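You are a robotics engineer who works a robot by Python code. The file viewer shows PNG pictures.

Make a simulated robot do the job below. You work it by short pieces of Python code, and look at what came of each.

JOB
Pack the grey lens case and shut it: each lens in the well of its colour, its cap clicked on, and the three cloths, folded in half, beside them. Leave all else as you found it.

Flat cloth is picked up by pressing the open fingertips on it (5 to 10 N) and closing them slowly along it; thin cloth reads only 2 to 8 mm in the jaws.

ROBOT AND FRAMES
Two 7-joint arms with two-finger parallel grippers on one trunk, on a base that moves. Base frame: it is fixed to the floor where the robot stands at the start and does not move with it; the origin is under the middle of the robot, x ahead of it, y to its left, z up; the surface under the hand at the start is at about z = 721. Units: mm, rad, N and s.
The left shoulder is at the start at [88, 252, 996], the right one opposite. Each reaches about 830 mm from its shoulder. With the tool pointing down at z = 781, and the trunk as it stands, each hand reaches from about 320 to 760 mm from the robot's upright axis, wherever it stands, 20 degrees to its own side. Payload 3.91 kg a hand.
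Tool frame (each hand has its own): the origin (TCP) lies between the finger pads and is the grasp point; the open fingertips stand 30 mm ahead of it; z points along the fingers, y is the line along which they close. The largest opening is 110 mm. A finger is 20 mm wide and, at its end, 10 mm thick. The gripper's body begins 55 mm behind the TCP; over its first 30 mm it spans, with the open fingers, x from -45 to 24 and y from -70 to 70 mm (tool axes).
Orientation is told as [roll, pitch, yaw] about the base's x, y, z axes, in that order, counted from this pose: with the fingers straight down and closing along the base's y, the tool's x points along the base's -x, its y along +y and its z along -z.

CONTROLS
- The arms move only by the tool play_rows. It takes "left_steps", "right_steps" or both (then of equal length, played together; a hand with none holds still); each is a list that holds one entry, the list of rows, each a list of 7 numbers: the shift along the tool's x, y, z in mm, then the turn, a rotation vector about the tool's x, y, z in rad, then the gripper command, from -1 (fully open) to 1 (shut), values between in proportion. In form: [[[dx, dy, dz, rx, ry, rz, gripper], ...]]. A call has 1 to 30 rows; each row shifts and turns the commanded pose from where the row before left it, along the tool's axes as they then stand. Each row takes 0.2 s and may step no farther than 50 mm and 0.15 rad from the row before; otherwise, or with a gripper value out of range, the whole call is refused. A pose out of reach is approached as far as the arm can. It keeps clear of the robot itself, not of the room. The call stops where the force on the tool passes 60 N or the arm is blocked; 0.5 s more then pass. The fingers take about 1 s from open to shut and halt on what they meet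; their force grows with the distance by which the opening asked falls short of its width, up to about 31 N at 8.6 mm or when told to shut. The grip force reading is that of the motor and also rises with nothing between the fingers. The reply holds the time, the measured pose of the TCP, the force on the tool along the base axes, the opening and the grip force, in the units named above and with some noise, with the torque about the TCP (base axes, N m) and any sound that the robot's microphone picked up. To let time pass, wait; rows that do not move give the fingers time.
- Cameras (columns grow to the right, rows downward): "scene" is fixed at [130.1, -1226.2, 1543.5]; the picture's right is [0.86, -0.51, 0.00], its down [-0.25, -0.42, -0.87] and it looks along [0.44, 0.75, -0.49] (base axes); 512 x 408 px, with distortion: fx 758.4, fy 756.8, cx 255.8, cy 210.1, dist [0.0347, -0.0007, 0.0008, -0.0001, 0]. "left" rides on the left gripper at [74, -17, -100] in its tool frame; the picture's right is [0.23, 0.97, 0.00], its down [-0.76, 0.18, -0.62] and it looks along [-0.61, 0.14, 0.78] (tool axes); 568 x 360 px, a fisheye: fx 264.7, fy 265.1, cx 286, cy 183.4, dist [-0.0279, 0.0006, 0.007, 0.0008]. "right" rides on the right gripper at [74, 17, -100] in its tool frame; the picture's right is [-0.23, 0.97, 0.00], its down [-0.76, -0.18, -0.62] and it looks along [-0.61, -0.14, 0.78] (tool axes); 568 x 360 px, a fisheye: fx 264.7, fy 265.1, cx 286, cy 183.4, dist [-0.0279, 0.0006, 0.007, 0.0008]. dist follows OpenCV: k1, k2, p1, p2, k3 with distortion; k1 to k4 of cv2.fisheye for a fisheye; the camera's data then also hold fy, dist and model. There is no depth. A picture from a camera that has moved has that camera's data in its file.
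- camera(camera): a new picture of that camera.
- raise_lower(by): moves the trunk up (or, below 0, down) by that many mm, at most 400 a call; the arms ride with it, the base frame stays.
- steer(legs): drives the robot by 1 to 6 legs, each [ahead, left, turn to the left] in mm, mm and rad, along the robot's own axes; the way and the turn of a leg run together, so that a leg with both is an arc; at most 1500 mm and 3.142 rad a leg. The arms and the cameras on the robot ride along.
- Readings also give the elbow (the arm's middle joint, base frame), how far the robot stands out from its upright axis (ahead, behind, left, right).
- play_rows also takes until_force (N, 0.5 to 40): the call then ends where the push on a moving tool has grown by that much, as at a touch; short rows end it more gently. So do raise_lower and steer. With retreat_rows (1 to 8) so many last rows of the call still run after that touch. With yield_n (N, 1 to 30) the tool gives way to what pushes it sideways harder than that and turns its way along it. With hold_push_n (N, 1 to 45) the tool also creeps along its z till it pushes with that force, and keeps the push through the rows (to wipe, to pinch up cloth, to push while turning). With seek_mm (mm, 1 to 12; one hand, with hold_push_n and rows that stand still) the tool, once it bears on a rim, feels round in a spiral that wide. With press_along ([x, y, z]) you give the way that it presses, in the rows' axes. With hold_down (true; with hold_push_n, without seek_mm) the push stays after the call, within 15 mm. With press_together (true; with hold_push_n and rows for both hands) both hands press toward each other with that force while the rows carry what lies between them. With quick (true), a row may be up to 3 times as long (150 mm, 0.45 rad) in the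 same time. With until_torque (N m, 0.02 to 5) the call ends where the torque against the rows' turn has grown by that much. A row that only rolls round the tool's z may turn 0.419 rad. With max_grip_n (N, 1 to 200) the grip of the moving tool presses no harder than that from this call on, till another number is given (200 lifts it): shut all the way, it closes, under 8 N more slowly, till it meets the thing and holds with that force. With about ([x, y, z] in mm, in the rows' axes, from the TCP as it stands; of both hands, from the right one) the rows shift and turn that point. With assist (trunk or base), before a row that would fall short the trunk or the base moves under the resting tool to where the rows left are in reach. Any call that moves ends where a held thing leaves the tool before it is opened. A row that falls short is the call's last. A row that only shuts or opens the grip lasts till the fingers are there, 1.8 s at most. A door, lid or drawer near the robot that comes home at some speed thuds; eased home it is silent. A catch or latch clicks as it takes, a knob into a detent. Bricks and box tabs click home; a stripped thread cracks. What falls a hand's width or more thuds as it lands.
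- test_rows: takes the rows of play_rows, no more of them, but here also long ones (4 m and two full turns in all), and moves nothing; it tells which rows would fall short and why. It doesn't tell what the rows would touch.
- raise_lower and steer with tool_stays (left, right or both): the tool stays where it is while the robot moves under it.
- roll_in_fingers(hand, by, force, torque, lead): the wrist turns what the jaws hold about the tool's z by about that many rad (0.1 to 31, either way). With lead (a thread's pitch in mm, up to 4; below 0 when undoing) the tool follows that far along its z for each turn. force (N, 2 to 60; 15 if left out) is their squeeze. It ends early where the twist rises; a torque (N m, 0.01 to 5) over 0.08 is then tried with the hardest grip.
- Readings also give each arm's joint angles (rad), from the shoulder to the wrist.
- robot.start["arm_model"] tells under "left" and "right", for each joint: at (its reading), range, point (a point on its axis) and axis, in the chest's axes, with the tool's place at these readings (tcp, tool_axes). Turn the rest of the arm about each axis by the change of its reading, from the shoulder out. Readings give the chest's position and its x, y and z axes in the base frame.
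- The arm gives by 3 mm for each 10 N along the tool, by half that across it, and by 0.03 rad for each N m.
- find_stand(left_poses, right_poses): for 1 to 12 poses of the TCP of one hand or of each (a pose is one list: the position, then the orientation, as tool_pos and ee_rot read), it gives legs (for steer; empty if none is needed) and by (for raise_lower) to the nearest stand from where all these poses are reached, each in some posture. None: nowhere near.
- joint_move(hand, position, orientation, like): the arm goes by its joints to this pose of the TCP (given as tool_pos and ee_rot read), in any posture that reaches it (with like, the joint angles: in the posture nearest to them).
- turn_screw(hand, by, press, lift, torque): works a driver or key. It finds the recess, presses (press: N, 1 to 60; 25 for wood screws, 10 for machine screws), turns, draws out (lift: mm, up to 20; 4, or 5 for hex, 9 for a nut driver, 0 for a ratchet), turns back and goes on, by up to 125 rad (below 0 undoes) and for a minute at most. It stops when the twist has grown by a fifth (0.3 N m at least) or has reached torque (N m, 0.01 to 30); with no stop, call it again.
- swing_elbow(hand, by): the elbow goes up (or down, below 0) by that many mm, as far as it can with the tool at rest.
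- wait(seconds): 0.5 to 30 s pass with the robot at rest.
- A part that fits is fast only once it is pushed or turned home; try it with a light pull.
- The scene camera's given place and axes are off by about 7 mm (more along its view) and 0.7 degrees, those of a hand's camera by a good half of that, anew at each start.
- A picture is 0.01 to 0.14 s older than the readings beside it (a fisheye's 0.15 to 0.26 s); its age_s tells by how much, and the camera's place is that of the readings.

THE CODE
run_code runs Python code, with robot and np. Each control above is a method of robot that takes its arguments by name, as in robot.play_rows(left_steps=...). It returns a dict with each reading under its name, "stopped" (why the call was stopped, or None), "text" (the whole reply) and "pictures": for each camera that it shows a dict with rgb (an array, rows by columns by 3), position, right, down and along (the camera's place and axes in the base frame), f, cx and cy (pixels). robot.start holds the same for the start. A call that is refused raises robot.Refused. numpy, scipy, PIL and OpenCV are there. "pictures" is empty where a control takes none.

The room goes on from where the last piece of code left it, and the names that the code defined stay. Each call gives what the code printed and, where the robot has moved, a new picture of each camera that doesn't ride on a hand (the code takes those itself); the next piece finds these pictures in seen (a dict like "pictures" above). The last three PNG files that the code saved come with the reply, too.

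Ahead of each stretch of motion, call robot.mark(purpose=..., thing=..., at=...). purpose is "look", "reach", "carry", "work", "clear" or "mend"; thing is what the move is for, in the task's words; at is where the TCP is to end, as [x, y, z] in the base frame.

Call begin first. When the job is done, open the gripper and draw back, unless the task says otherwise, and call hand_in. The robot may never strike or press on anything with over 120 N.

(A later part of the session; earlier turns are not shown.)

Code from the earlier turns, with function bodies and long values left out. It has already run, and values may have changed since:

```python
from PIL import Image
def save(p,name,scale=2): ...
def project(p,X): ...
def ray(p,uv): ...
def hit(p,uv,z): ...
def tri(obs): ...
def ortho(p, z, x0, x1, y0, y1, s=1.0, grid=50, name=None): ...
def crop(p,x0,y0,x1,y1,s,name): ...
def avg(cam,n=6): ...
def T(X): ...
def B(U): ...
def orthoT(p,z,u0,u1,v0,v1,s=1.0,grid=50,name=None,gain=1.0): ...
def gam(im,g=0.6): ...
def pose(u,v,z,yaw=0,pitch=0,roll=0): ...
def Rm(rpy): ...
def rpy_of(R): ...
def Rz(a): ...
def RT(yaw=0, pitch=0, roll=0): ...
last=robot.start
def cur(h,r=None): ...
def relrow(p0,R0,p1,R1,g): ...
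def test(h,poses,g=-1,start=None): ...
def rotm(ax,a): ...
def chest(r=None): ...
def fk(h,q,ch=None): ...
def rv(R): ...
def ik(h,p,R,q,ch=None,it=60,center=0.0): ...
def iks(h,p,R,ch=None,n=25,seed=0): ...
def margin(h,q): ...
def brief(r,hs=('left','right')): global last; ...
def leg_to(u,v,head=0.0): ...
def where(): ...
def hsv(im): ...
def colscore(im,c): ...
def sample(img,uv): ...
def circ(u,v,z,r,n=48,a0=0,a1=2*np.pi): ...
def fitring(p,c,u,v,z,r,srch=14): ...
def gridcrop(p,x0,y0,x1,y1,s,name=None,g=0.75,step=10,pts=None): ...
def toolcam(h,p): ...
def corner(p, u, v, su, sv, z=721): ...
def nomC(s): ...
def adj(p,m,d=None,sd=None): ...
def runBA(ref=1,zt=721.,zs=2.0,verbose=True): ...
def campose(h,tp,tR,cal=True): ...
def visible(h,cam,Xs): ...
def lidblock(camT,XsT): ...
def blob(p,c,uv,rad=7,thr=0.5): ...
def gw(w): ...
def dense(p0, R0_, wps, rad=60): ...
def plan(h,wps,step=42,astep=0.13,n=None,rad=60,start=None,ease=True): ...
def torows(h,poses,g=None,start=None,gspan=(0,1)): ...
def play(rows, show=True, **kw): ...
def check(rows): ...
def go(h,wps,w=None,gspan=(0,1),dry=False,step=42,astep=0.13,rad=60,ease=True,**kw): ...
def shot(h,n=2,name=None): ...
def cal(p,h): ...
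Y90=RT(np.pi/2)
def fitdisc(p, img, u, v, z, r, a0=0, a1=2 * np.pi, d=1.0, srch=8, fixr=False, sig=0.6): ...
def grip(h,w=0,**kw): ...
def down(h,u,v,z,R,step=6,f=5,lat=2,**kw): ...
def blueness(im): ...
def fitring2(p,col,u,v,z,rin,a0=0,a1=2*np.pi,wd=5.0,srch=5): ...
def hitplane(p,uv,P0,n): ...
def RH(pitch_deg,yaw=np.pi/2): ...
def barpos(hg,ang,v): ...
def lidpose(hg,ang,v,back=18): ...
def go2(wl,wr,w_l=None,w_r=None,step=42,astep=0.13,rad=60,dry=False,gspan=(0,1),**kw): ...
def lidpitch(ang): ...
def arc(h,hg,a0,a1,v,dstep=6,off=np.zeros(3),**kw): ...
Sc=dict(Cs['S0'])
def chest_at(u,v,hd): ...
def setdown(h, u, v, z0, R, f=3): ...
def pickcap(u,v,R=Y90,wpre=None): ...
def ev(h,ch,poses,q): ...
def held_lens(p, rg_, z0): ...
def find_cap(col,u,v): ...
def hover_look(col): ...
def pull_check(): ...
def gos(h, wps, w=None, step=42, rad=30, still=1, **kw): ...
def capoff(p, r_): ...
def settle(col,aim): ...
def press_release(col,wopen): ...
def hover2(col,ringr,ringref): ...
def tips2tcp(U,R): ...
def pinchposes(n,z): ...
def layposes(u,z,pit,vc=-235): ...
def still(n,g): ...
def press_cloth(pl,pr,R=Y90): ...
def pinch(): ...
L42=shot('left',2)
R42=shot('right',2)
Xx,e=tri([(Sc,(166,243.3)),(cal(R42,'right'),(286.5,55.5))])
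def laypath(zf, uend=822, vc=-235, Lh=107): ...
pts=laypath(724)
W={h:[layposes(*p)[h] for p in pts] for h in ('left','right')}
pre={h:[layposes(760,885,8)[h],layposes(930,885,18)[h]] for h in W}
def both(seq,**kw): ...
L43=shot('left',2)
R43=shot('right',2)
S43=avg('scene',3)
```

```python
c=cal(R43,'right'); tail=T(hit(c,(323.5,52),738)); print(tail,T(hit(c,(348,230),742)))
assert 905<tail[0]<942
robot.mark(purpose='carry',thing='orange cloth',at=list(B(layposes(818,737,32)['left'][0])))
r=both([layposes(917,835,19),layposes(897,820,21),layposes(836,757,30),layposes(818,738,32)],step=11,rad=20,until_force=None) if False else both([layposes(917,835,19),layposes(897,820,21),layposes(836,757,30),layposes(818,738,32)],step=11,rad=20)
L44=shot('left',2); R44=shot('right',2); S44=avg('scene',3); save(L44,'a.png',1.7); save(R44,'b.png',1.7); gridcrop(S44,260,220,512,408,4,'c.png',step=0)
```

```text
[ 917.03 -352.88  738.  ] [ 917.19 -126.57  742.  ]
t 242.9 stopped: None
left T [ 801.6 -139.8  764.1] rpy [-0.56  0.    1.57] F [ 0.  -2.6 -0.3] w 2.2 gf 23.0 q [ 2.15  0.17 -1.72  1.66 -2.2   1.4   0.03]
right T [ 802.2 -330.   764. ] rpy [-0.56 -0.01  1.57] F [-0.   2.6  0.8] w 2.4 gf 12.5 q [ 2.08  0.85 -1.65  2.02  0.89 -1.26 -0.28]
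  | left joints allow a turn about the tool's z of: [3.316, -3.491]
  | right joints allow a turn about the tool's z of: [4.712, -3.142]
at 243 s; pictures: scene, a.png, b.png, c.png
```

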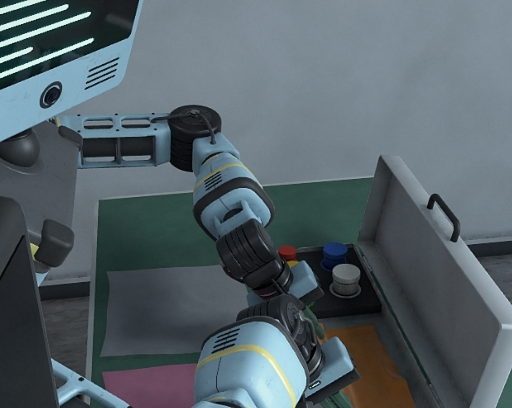

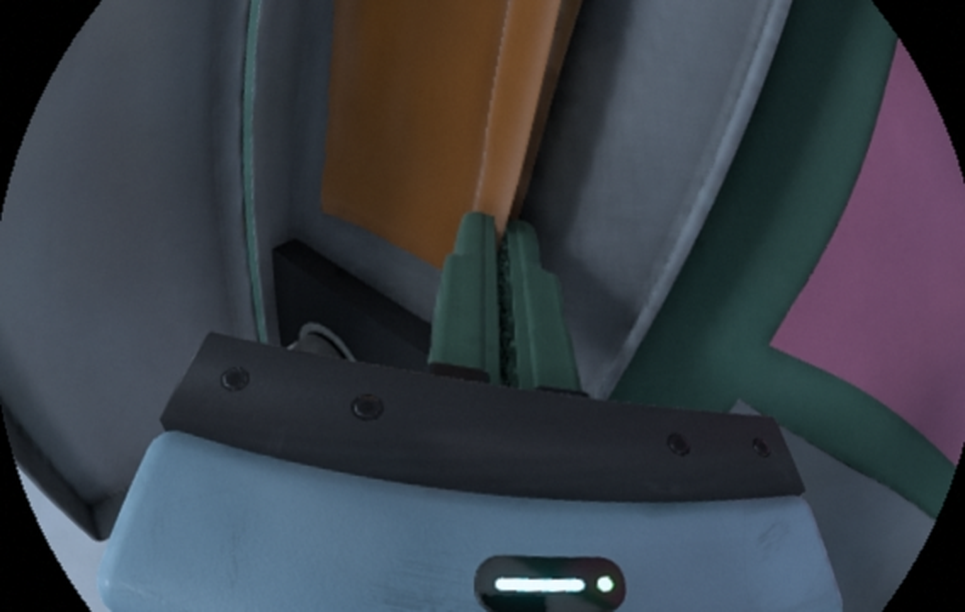

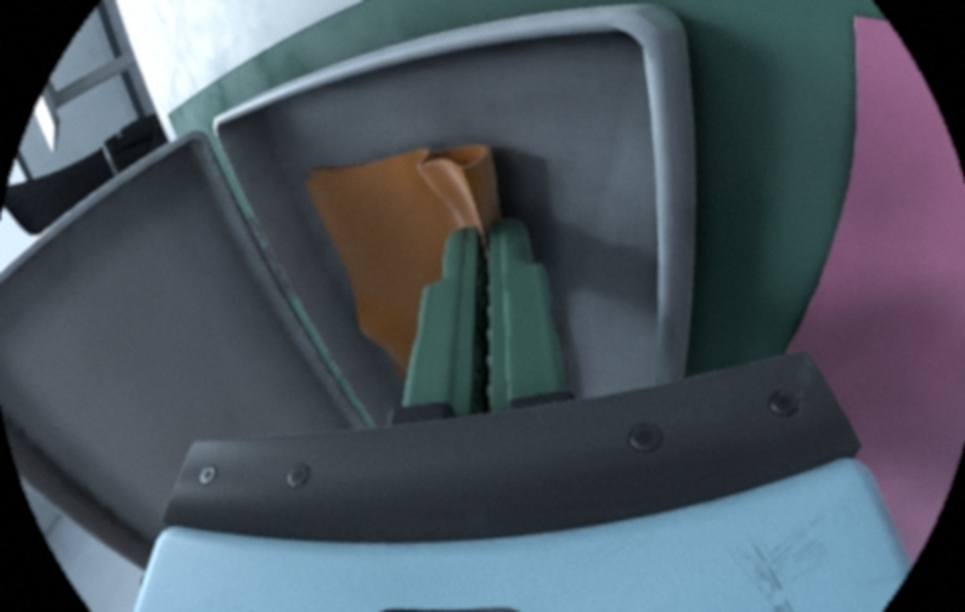

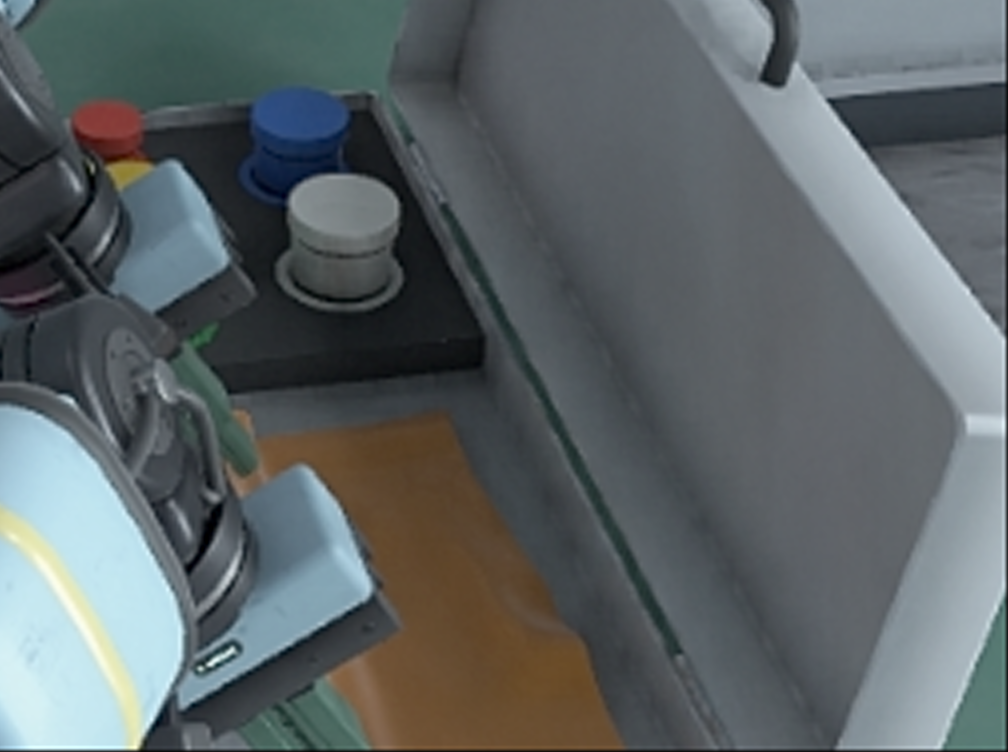

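```python
a=orthoT(cal(L44,'left'),727,740,960,-400,-70,3,20,None,1.3); b=orthoT(cal(R44,'right'),727,740,960,-400,-70,3,20,None,1.3)
Image.fromarray(a).save('a.png'); Image.fromarray(b).save('b.png'); gridcrop(R44,170,60,340,200,6,'c.png',step=0)
```

```text
at 243 s; pictures: a.png, b.png, c.png
```

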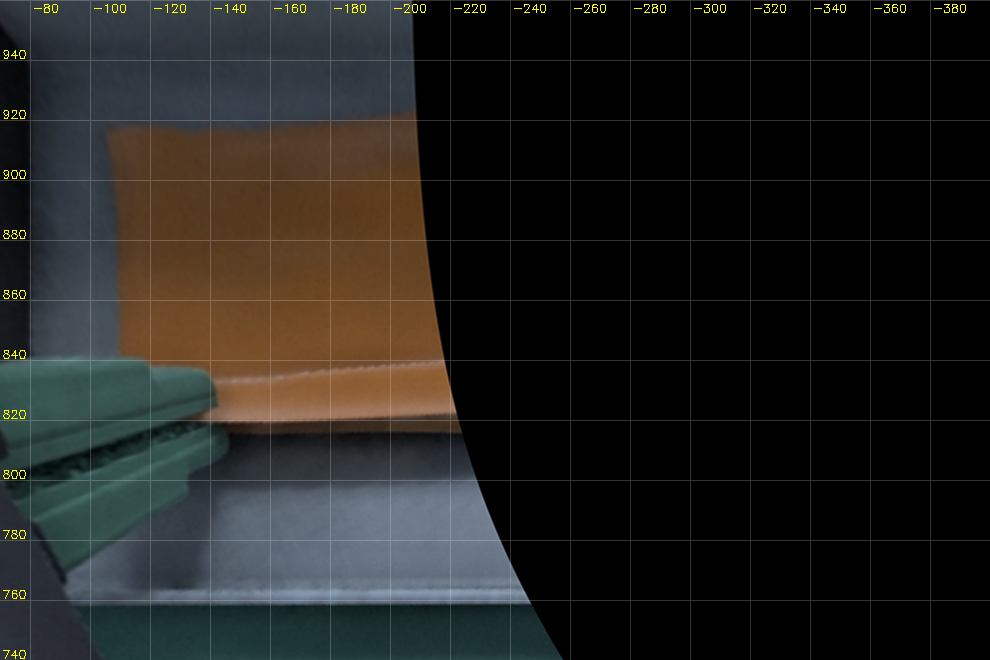

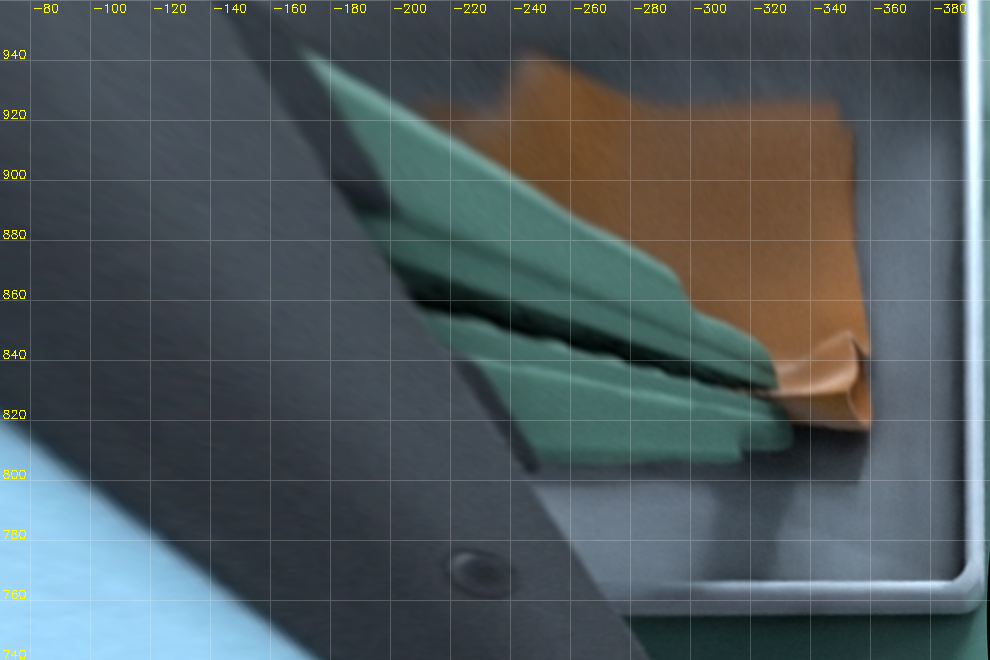

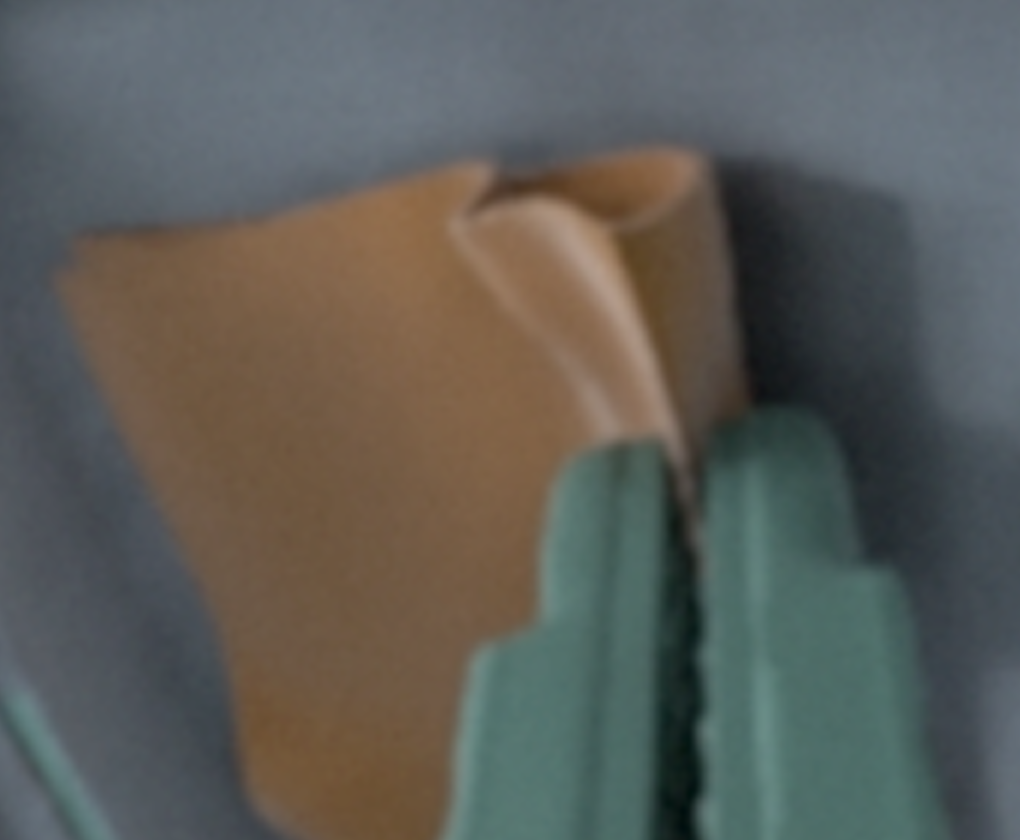

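```python
HS=94.3
r=both([layposes(797,747,34)],step=7)
L45=shot('left',2); R45=shot('right',2)
a=orthoT(cal(L45,'left'),727,740,960,-400,-70,3,20,None,1.3); Image.fromarray(a).save('a.png'); gridcrop(R45,170,40,400,240,4.5,'c.png',step=0)
```

```text
t 244.2 stopped: None
left T [ 780.9 -140.6  771.4] rpy [-0.59 -0.01  1.57] F [ 0.3 -1.5 -0.5] w 2.2 gf 22.8 q [ 2.16  0.17 -1.73  1.76 -2.23  1.46  0.11]
right T [ 779.7 -329.6  771.2] rpy [-0.59  0.    1.57] F [ 0.1  1.3 -0.1] w 2.4 gf 12.4 q [ 2.1   0.89 -1.67  2.12  0.84 -1.3  -0.21]
  | left joints allow a turn about the tool's z of: [3.316, -3.491]
  | right joints allow a turn about the tool's z of: [4.712, -3.142]
at 244 s; pictures: scene, a.png, c.png
```

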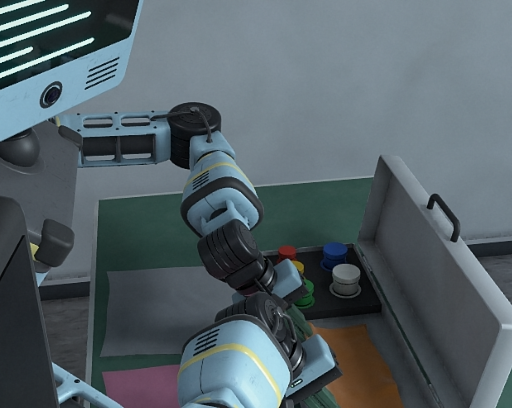

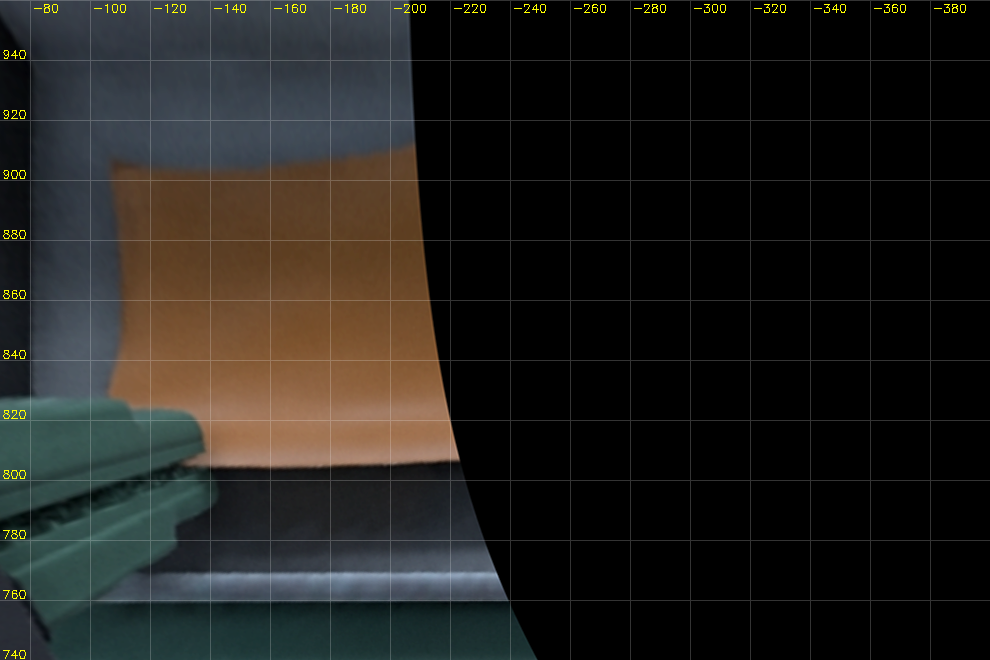

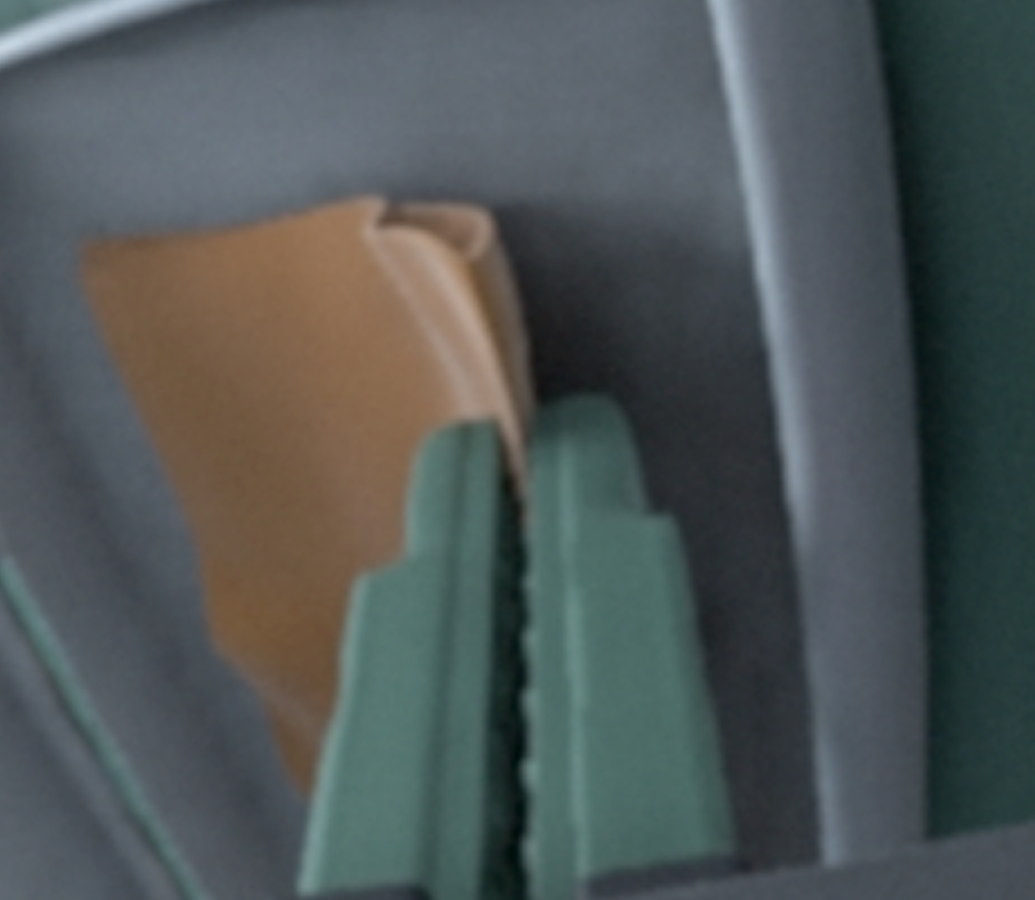

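```python
def release_cloth(u,z,pit,nm):
    s=np.sin(np.radians(pit)); c_=np.cos(np.radians(pit))
    robot.mark(purpose='clear',thing=nm,at=list(B(layposes(u-75*s,z+75*c_,pit)['left'][0])))
    play({'left':still(1,gw(15)),'right':still(1,gw(15))})
    return both([layposes(u-30*s,z+30*c_,pit),layposes(u-55*s,z+95*c_,pit-12)],step=18,rad=20)
r=release_cloth(797,747,34,'orange cloth')
def look_case(z=728):
    pl=shot('left',2); pr=shot('right',2)
    a=orthoT(cal(pl,'left'),z,740,960,-400,-70,3,20,None,1.3); b=orthoT(cal(pr,'right'),z,740,960,-400,-70,3,20,None,1.3)
    Image.fromarray(a).save('a.png'); Image.fromarray(b).save('b.png'); gridcrop(avg('scene',3),260,260,480,408,4.5,'c.png',step=0); return pl,pr
L46,R46=look_case()
```

```text
t 244.8 stopped: None
left T [ 780.9 -140.6  771.5] rpy [-0.59 -0.01  1.57] F [-0.  -0.5 -0.4] w 15.1 gf 0.1 q [ 2.16  0.17 -1.73  1.76 -2.23  1.46  0.11]
right T [ 779.6 -329.8  771.1] rpy [-0.59  0.    1.57] F [-0.1  0.2 -0.1] w 15.4 gf 0.1 q [ 2.1   0.89 -1.67  2.12  0.84 -1.3  -0.21]
  | left joints allow a turn about the tool's z of: [3.316, -3.491]
  | right joints allow a turn about the tool's z of: [4.712, -3.142]
t 246.7 stopped: None
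left T [ 754.6 -140.7  853.5] rpy [-0.39  0.01  1.57] F [ 0.1 -0.4 -0.6] w 15.1 gf 0.0 q [ 2.26  0.19 -1.54  1.75 -1.89  1.59 -0.02]
right T [ 754.8 -329.1  853.7] rpy [-0.39 -0.    1.56] F [-0.1  0.2 -0.4] w 15.4 gf 0.0 q [ 2.28  0.88 -1.56  2.11  1.29 -1.48 -0.33]
  | left joints allow a turn about the tool's z of: [2.967, -3.142]
  | right joints allow a turn about the tool's z of: [3.491, -2.618]
at 247 s; pictures: scene, a.png, b.png, c.png
```

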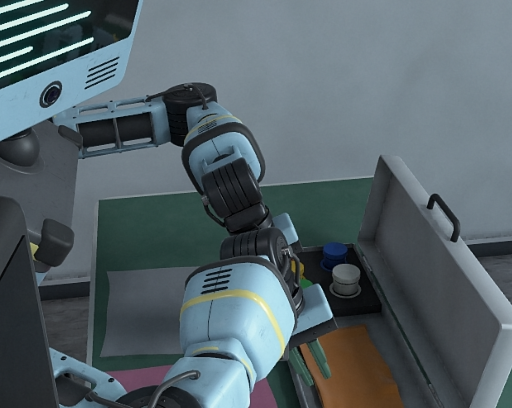

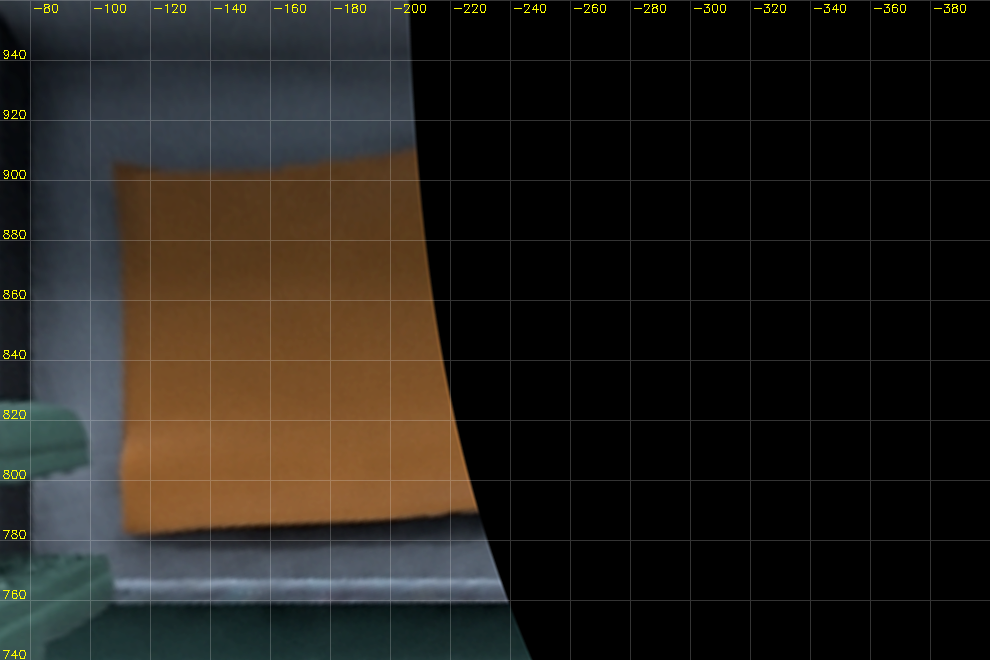

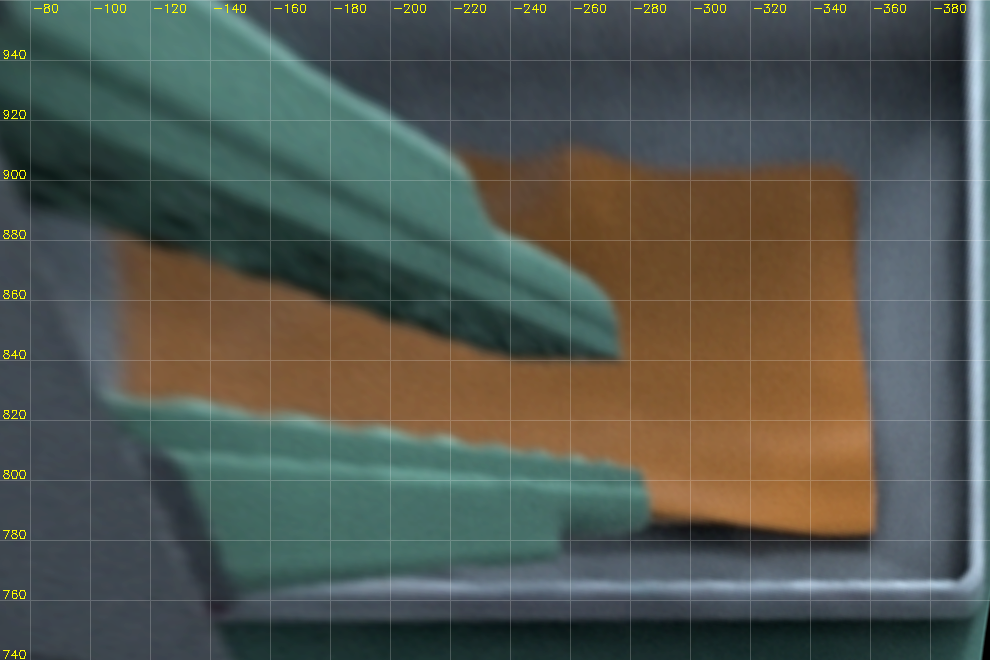

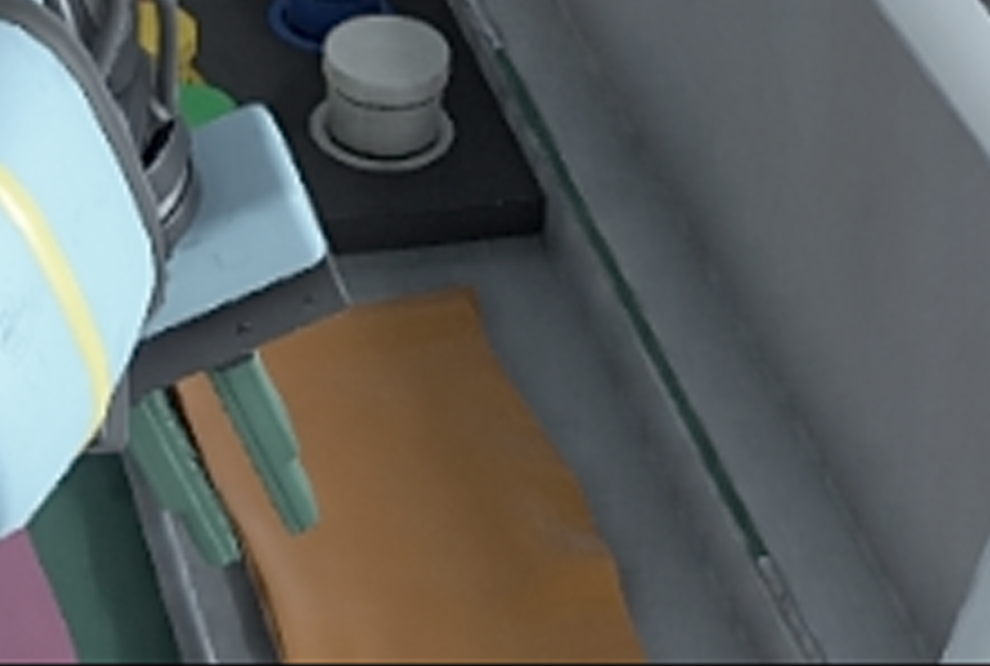

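```python
HS=95
robot.mark(purpose='reach',thing='pink cloth',at=list(B(pinchposes('pink',752)['left'][0])))
pp=pinchposes('pink',800); r=go2([(np.array(pp['left'][0])+[40,0,35],RH(4)),pp['left']],[(np.array(pp['right'][0])+[40,0,35],RH(4)),pp['right']],44,44,step=32,rad=40)
def look_cloth(vc):
    pl=shot('left',2); pr=shot('right',2)
    a=orthoT(cal(pl,'left'),720.5,430,770,vc-165,vc+165,2,20,None,1.3); b=orthoT(cal(pr,'right'),720.5,430,770,vc-165,vc+165,2,20,None,1.3); Image.fromarray(np.hstack([a,b])).save('a.png'); return pl,pr
L47,R47=look_cloth(-271)
```

```text
t 248.5 stopped: None
left T [ 591.3 -176.2  799.8] rpy [ 0.   -0.01  1.57] F [ 0.2 -0.5 -0.4] w 44.3 gf 0.0 q [ 2.12  0.06 -1.52  1.93 -1.63  1.65  0.3 ]
right T [ 589.7 -366.8  800.2] rpy [-0.    0.01  1.57] F [-0.2  0.3 -0.4] w 43.7 gf 0.0 q [ 2.2   1.12 -1.59  2.46  1.55 -1.56 -0.24]
  | left joints allow a turn about the tool's z of: [3.142, -2.793]
  | right joints allow a turn about the tool's z of: [3.142, -2.618]
at 249 s; pictures: scene, a.png
```

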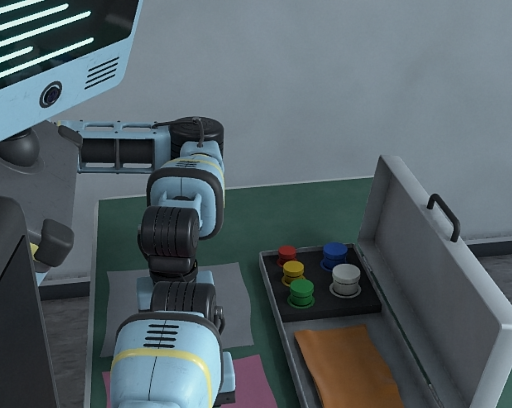

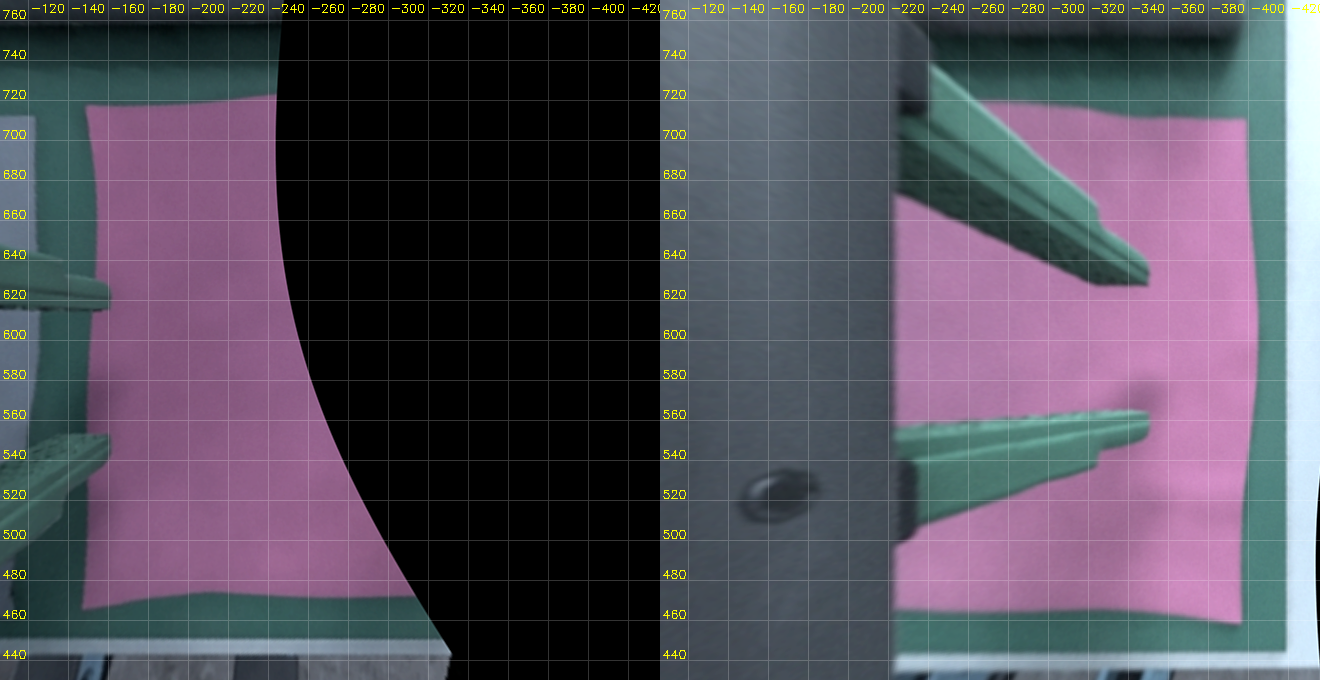

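```python
def pinch():
    ws=[38,32,26,20,14,8,0,0]
    rows=[[0,0,0,0,0,0,gw(w)] for w in ws]
    return play({'left':rows,'right':[list(x) for x in rows]},hold_push_n=7,max_grip_n=200)
RP=RT(np.pi/2-0.03)
r=press_cloth([593,-180,756],[587.3,-370,757],RP)
assert min(last['left_contact_force'][2],last['right_contact_force'][2])>5
r=pinch()
save(shot('left',2),'a.png',1.4); save(shot('right',2),'b.png',1.4)
```

```text
t 249.8 stopped: None
left T [ 593.  -179.8  756.2] rpy [0.   0.   1.54] F [ 0.1 -0.5 -0.4] w 44.3 gf 0.0 q [ 2.05  0.06 -1.6   1.9  -1.72  1.58  0.25]
right T [ 588.2 -369.5  757.1] rpy [0.01 0.   1.54] F [ 0.   0.  -0.1] w 43.7 gf 0.1 q [ 2.09  1.13 -1.65  2.44  1.41 -1.5  -0.23]
  | left joints allow a turn about the tool's z of: [3.142, -2.793]
  | right joints allow a turn about the tool's z of: [3.142, -2.793]
t 251.1 stopped: None
left T [ 593.1 -180.1  752.6] rpy [0.   0.   1.54] F [0.4 0.1 7.1] w 44.3 gf 0.1 q [ 2.05  0.06 -1.6   1.9  -1.72  1.58  0.25]
right T [ 587.9 -369.6  753.8] rpy [0.   0.   1.54] F [-0.2 -0.9  7.7] w 43.7 gf 0.1 q [ 2.08  1.13 -1.65  2.44  1.4  -1.49 -0.23]
  | left joints allow a turn about the tool's z of: [3.142, -2.793]
  | right joints allow a turn about the tool's z of: [3.142, -2.793]
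t 254.5 stopped: None
left T [ 592.9 -180.6  752.6] rpy [0.   0.   1.53] F [-0.1  0.1  6.8] w 2.2 gf 20.6 q [ 2.05  0.06 -1.6   1.9  -1.73  1.58  0.24]
right T [ 588.6 -369.3  753.7] rpy [0.   0.   1.54] F [ 0.3 -0.6  7.1] w 2.2 gf 21.4 q [ 2.08  1.13 -1.65  2.44  1.4  -1.49 -0.22]
  | left joints allow a turn about the tool's z of: [3.142, -2.793]
  | right joints allow a turn about the tool's z of: [3.142, -2.793]
at 255 s; pictures: scene, a.png, b.png
```

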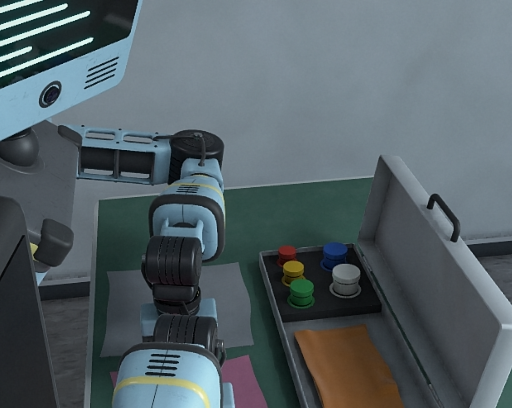

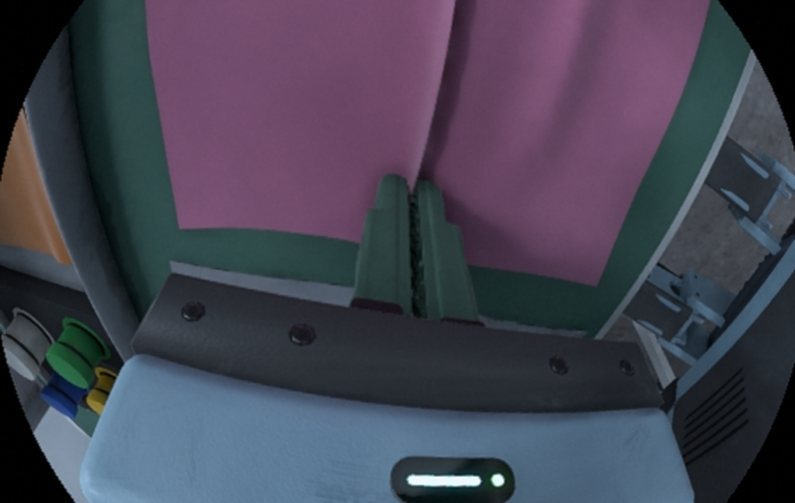

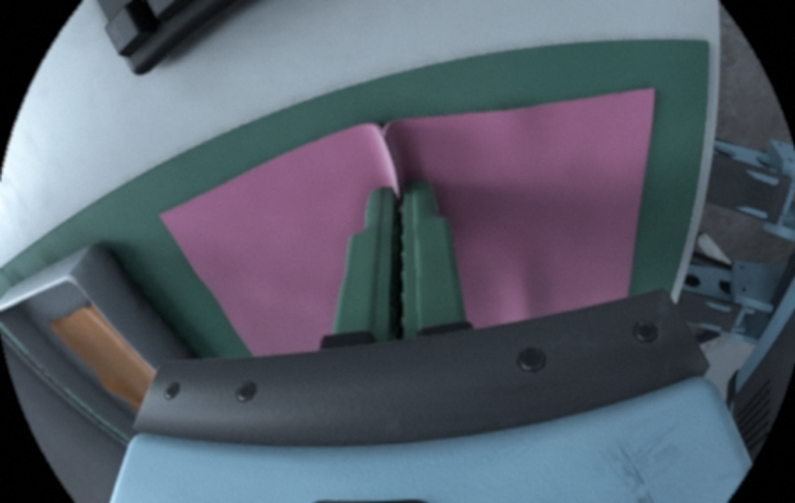

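```python
HS=93.8
def lift_carry(nm,RP,u0,zh):
    pl,pr=T(cur('left')[0]),T(cur('right')[0])
    robot.mark(purpose='carry',thing=nm,at=list(B(layposes(808,752,34)['left'][0])))
    up={'left':([pl[0]+3,pl[1]-0.3,912],RP),'right':([pr[0]+3,pr[1]+0.3,913],RP)}
    r=both([up,layposes(760,887,8),layposes(u0,880,18),layposes(u0,zh,18)],step=26,rad=36); assert r is not None and not r['stopped']
    pr_=shot('right',2); save(pr_,'b.png',1.7); gridcrop(avg('scene',3),300,280,480,408,4.5,'c.png',step=0); return pr_
R48=lift_carry('pink cloth',RP,927,856)
```

```text
t 259.2 stopped: None
left T [ 918.7 -138.6  880.5] rpy [-0.31  0.    1.57] F [ 0.  -0.9 -0.4] w 2.2 gf 20.4 q [ 2.3  -0.06 -1.52  0.83 -1.77  1.48 -0.66]
right T [ 917.2 -328.8  880.6] rpy [-0.31  0.    1.58] F [-0.1  0.6 -0.2] w 2.2 gf 21.8 q [ 2.3   0.54 -1.52  1.29  1.41 -1.46 -0.83]
  | left joints allow a turn about the tool's z of: [2.269, -3.665]
  | right joints allow a turn about the tool's z of: [3.84, -2.094]
at 260 s; pictures: scene, b.png, c.png
```

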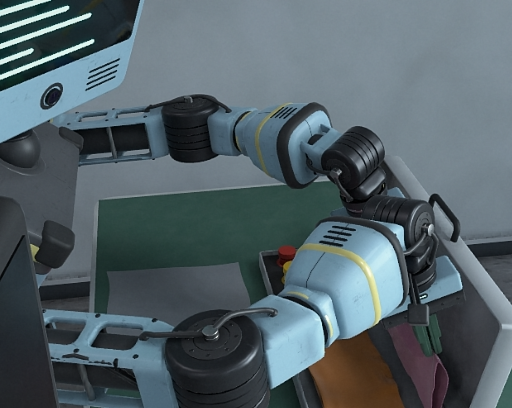

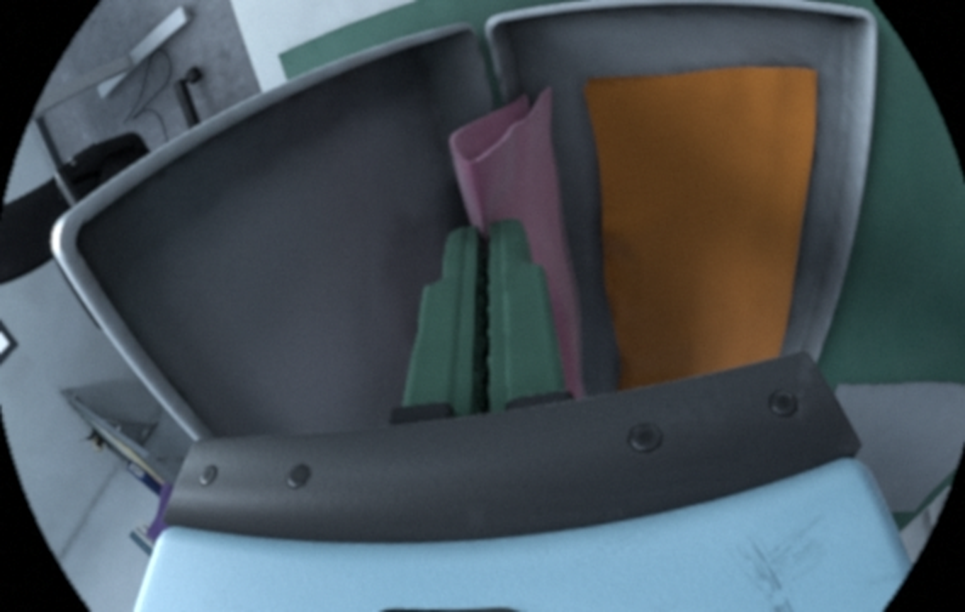

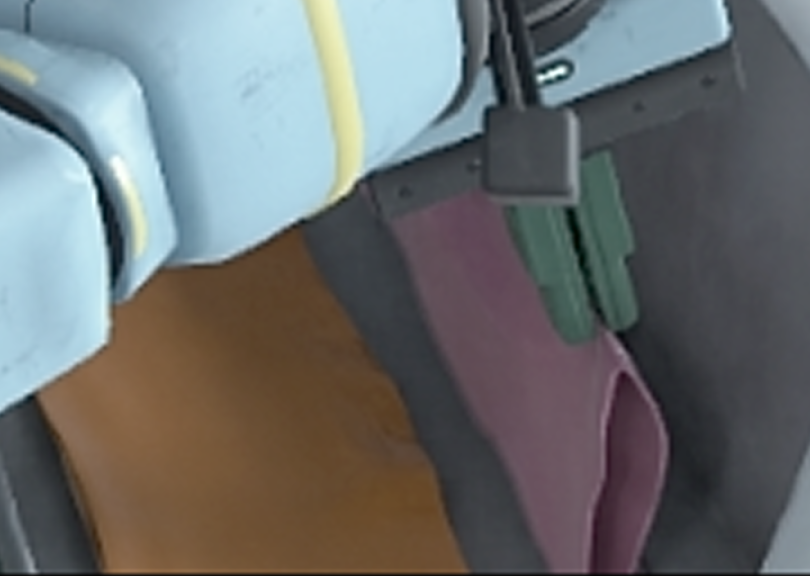

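```python
r=both([layposes(922,836,19),layposes(902,822,21),layposes(832,762,31),layposes(808,752,34)],step=11,rad=20)
L49=shot('left',2); R49=shot('right',2)
a=orthoT(cal(L49,'left'),730,740,960,-400,-70,3,20,None,1.3); Image.fromarray(a).save('a.png'); gridcrop(R49,150,40,400,240,4,'b.png',step=0); gridcrop(avg('scene',3),300,280,480,408,4.5,'c.png',step=0)
```

```text
t 264.0 stopped: None
left T [ 790.5 -141.9  776.5] rpy [-0.59  0.    1.57] F [ 0.2 -0.7 -0.3] w 2.2 gf 20.4 q [ 2.18  0.17 -1.74  1.72 -2.21  1.42  0.09]
right T [ 791.6 -328.7  777.2] rpy [-0.59 -0.    1.57] F [-0.3  0.1 -0.1] w 2.2 gf 21.6 q [ 2.08  0.87 -1.63  2.08  0.86 -1.3  -0.24]
  | left joints allow a turn about the tool's z of: [3.316, -3.491]
  | right joints allow a turn about the tool's z of: [4.712, -3.142]
at 264 s; pictures: scene, a.png, b.png, c.png
```

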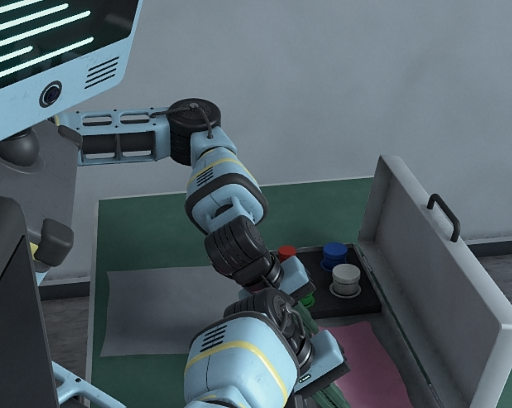

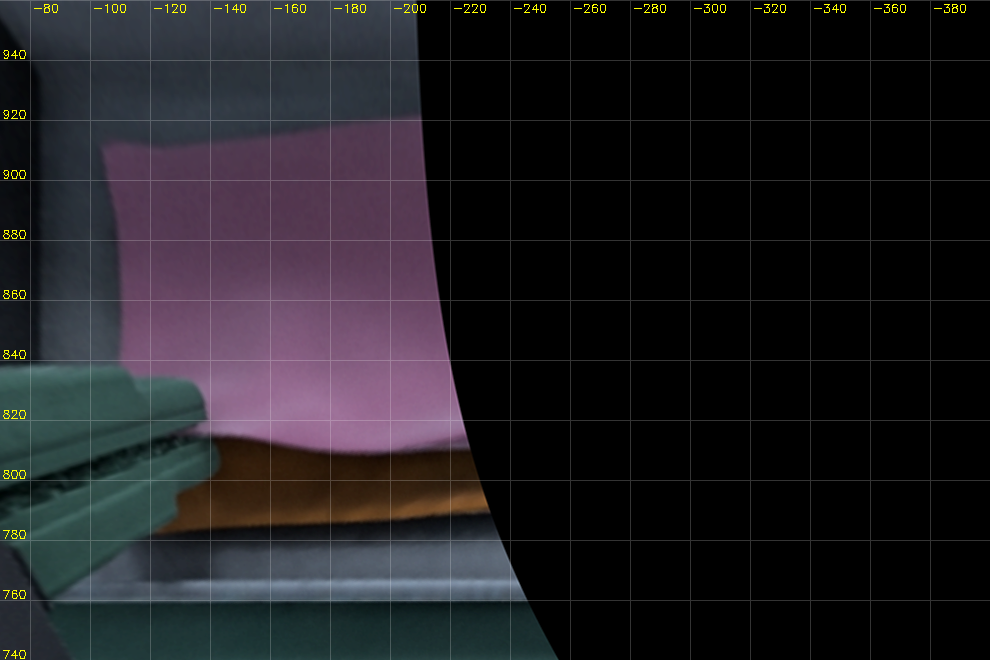

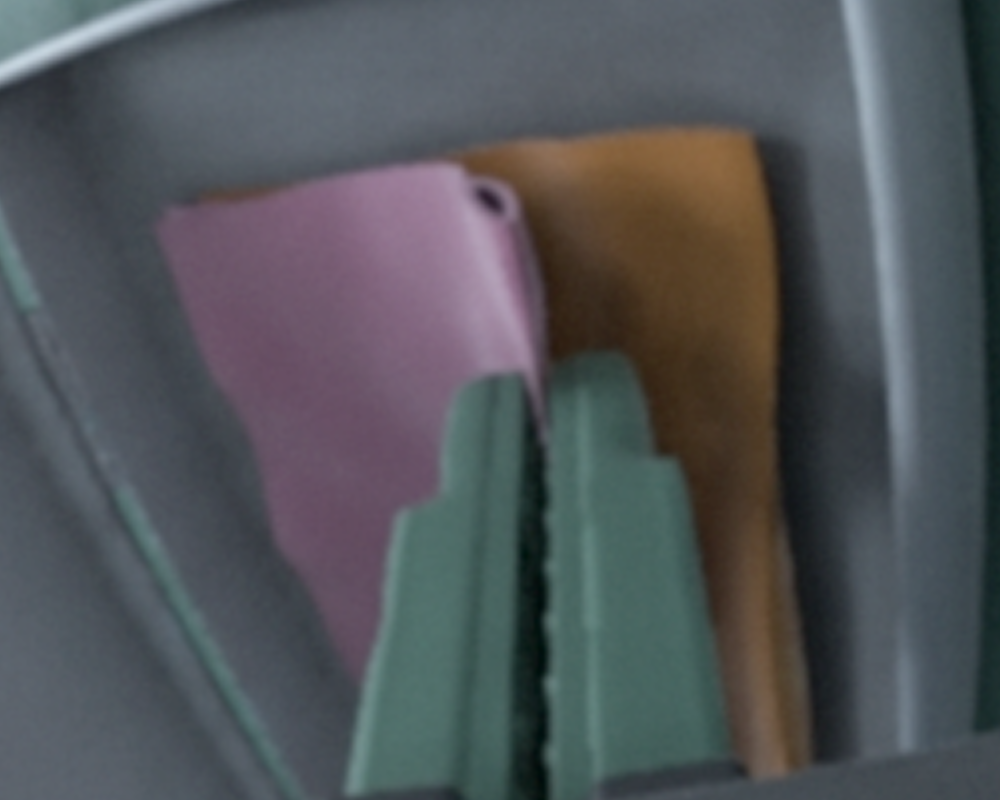

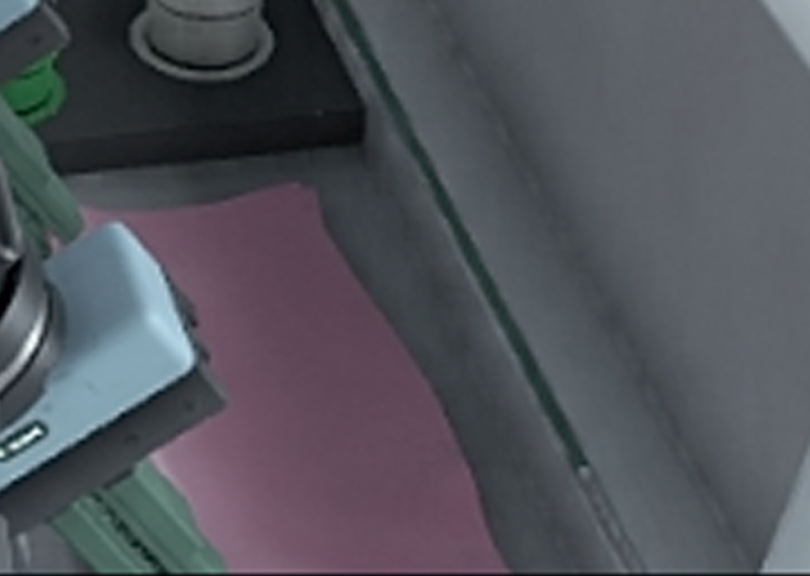

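```python
r=release_cloth(808,752,34,'pink cloth')
L50,R50=look_case(732)
```

```text
t 264.7 stopped: None
left T [ 790.8 -141.7  776.5] rpy [-0.59  0.    1.57] F [-0.1 -0.6 -0.4] w 15.1 gf 0.1 q [ 2.18  0.17 -1.74  1.72 -2.21  1.42  0.09]
right T [ 791.8 -328.5  777.1] rpy [-0.59 -0.    1.57] F [-0.4  0.4 -0.3] w 15.1 gf 0.0 q [ 2.08  0.87 -1.63  2.08  0.86 -1.3  -0.24]
  | left joints allow a turn about the tool's z of: [3.316, -3.491]
  | right joints allow a turn about the tool's z of: [4.712, -3.142]
t 266.5 stopped: None
left T [ 765.6 -141.1  858.5] rpy [-0.38  0.01  1.57] F [ 0.2 -0.5 -0.4] w 15.1 gf 0.0 q [ 2.29  0.18 -1.56  1.7  -1.86  1.57 -0.04]
right T [ 765.8 -328.1  859.4] rpy [-0.38  0.    1.57] F [ 0.2 -0.  -0.2] w 15.1 gf 0.1 q [ 2.26  0.86 -1.52  2.06  1.3  -1.5  -0.37]
  | left joints allow a turn about the tool's z of: [2.967, -3.316]
  | right joints allow a turn about the tool's z of: [3.491, -2.618]
at 267 s; pictures: scene, a.png, b.png, c.png
```

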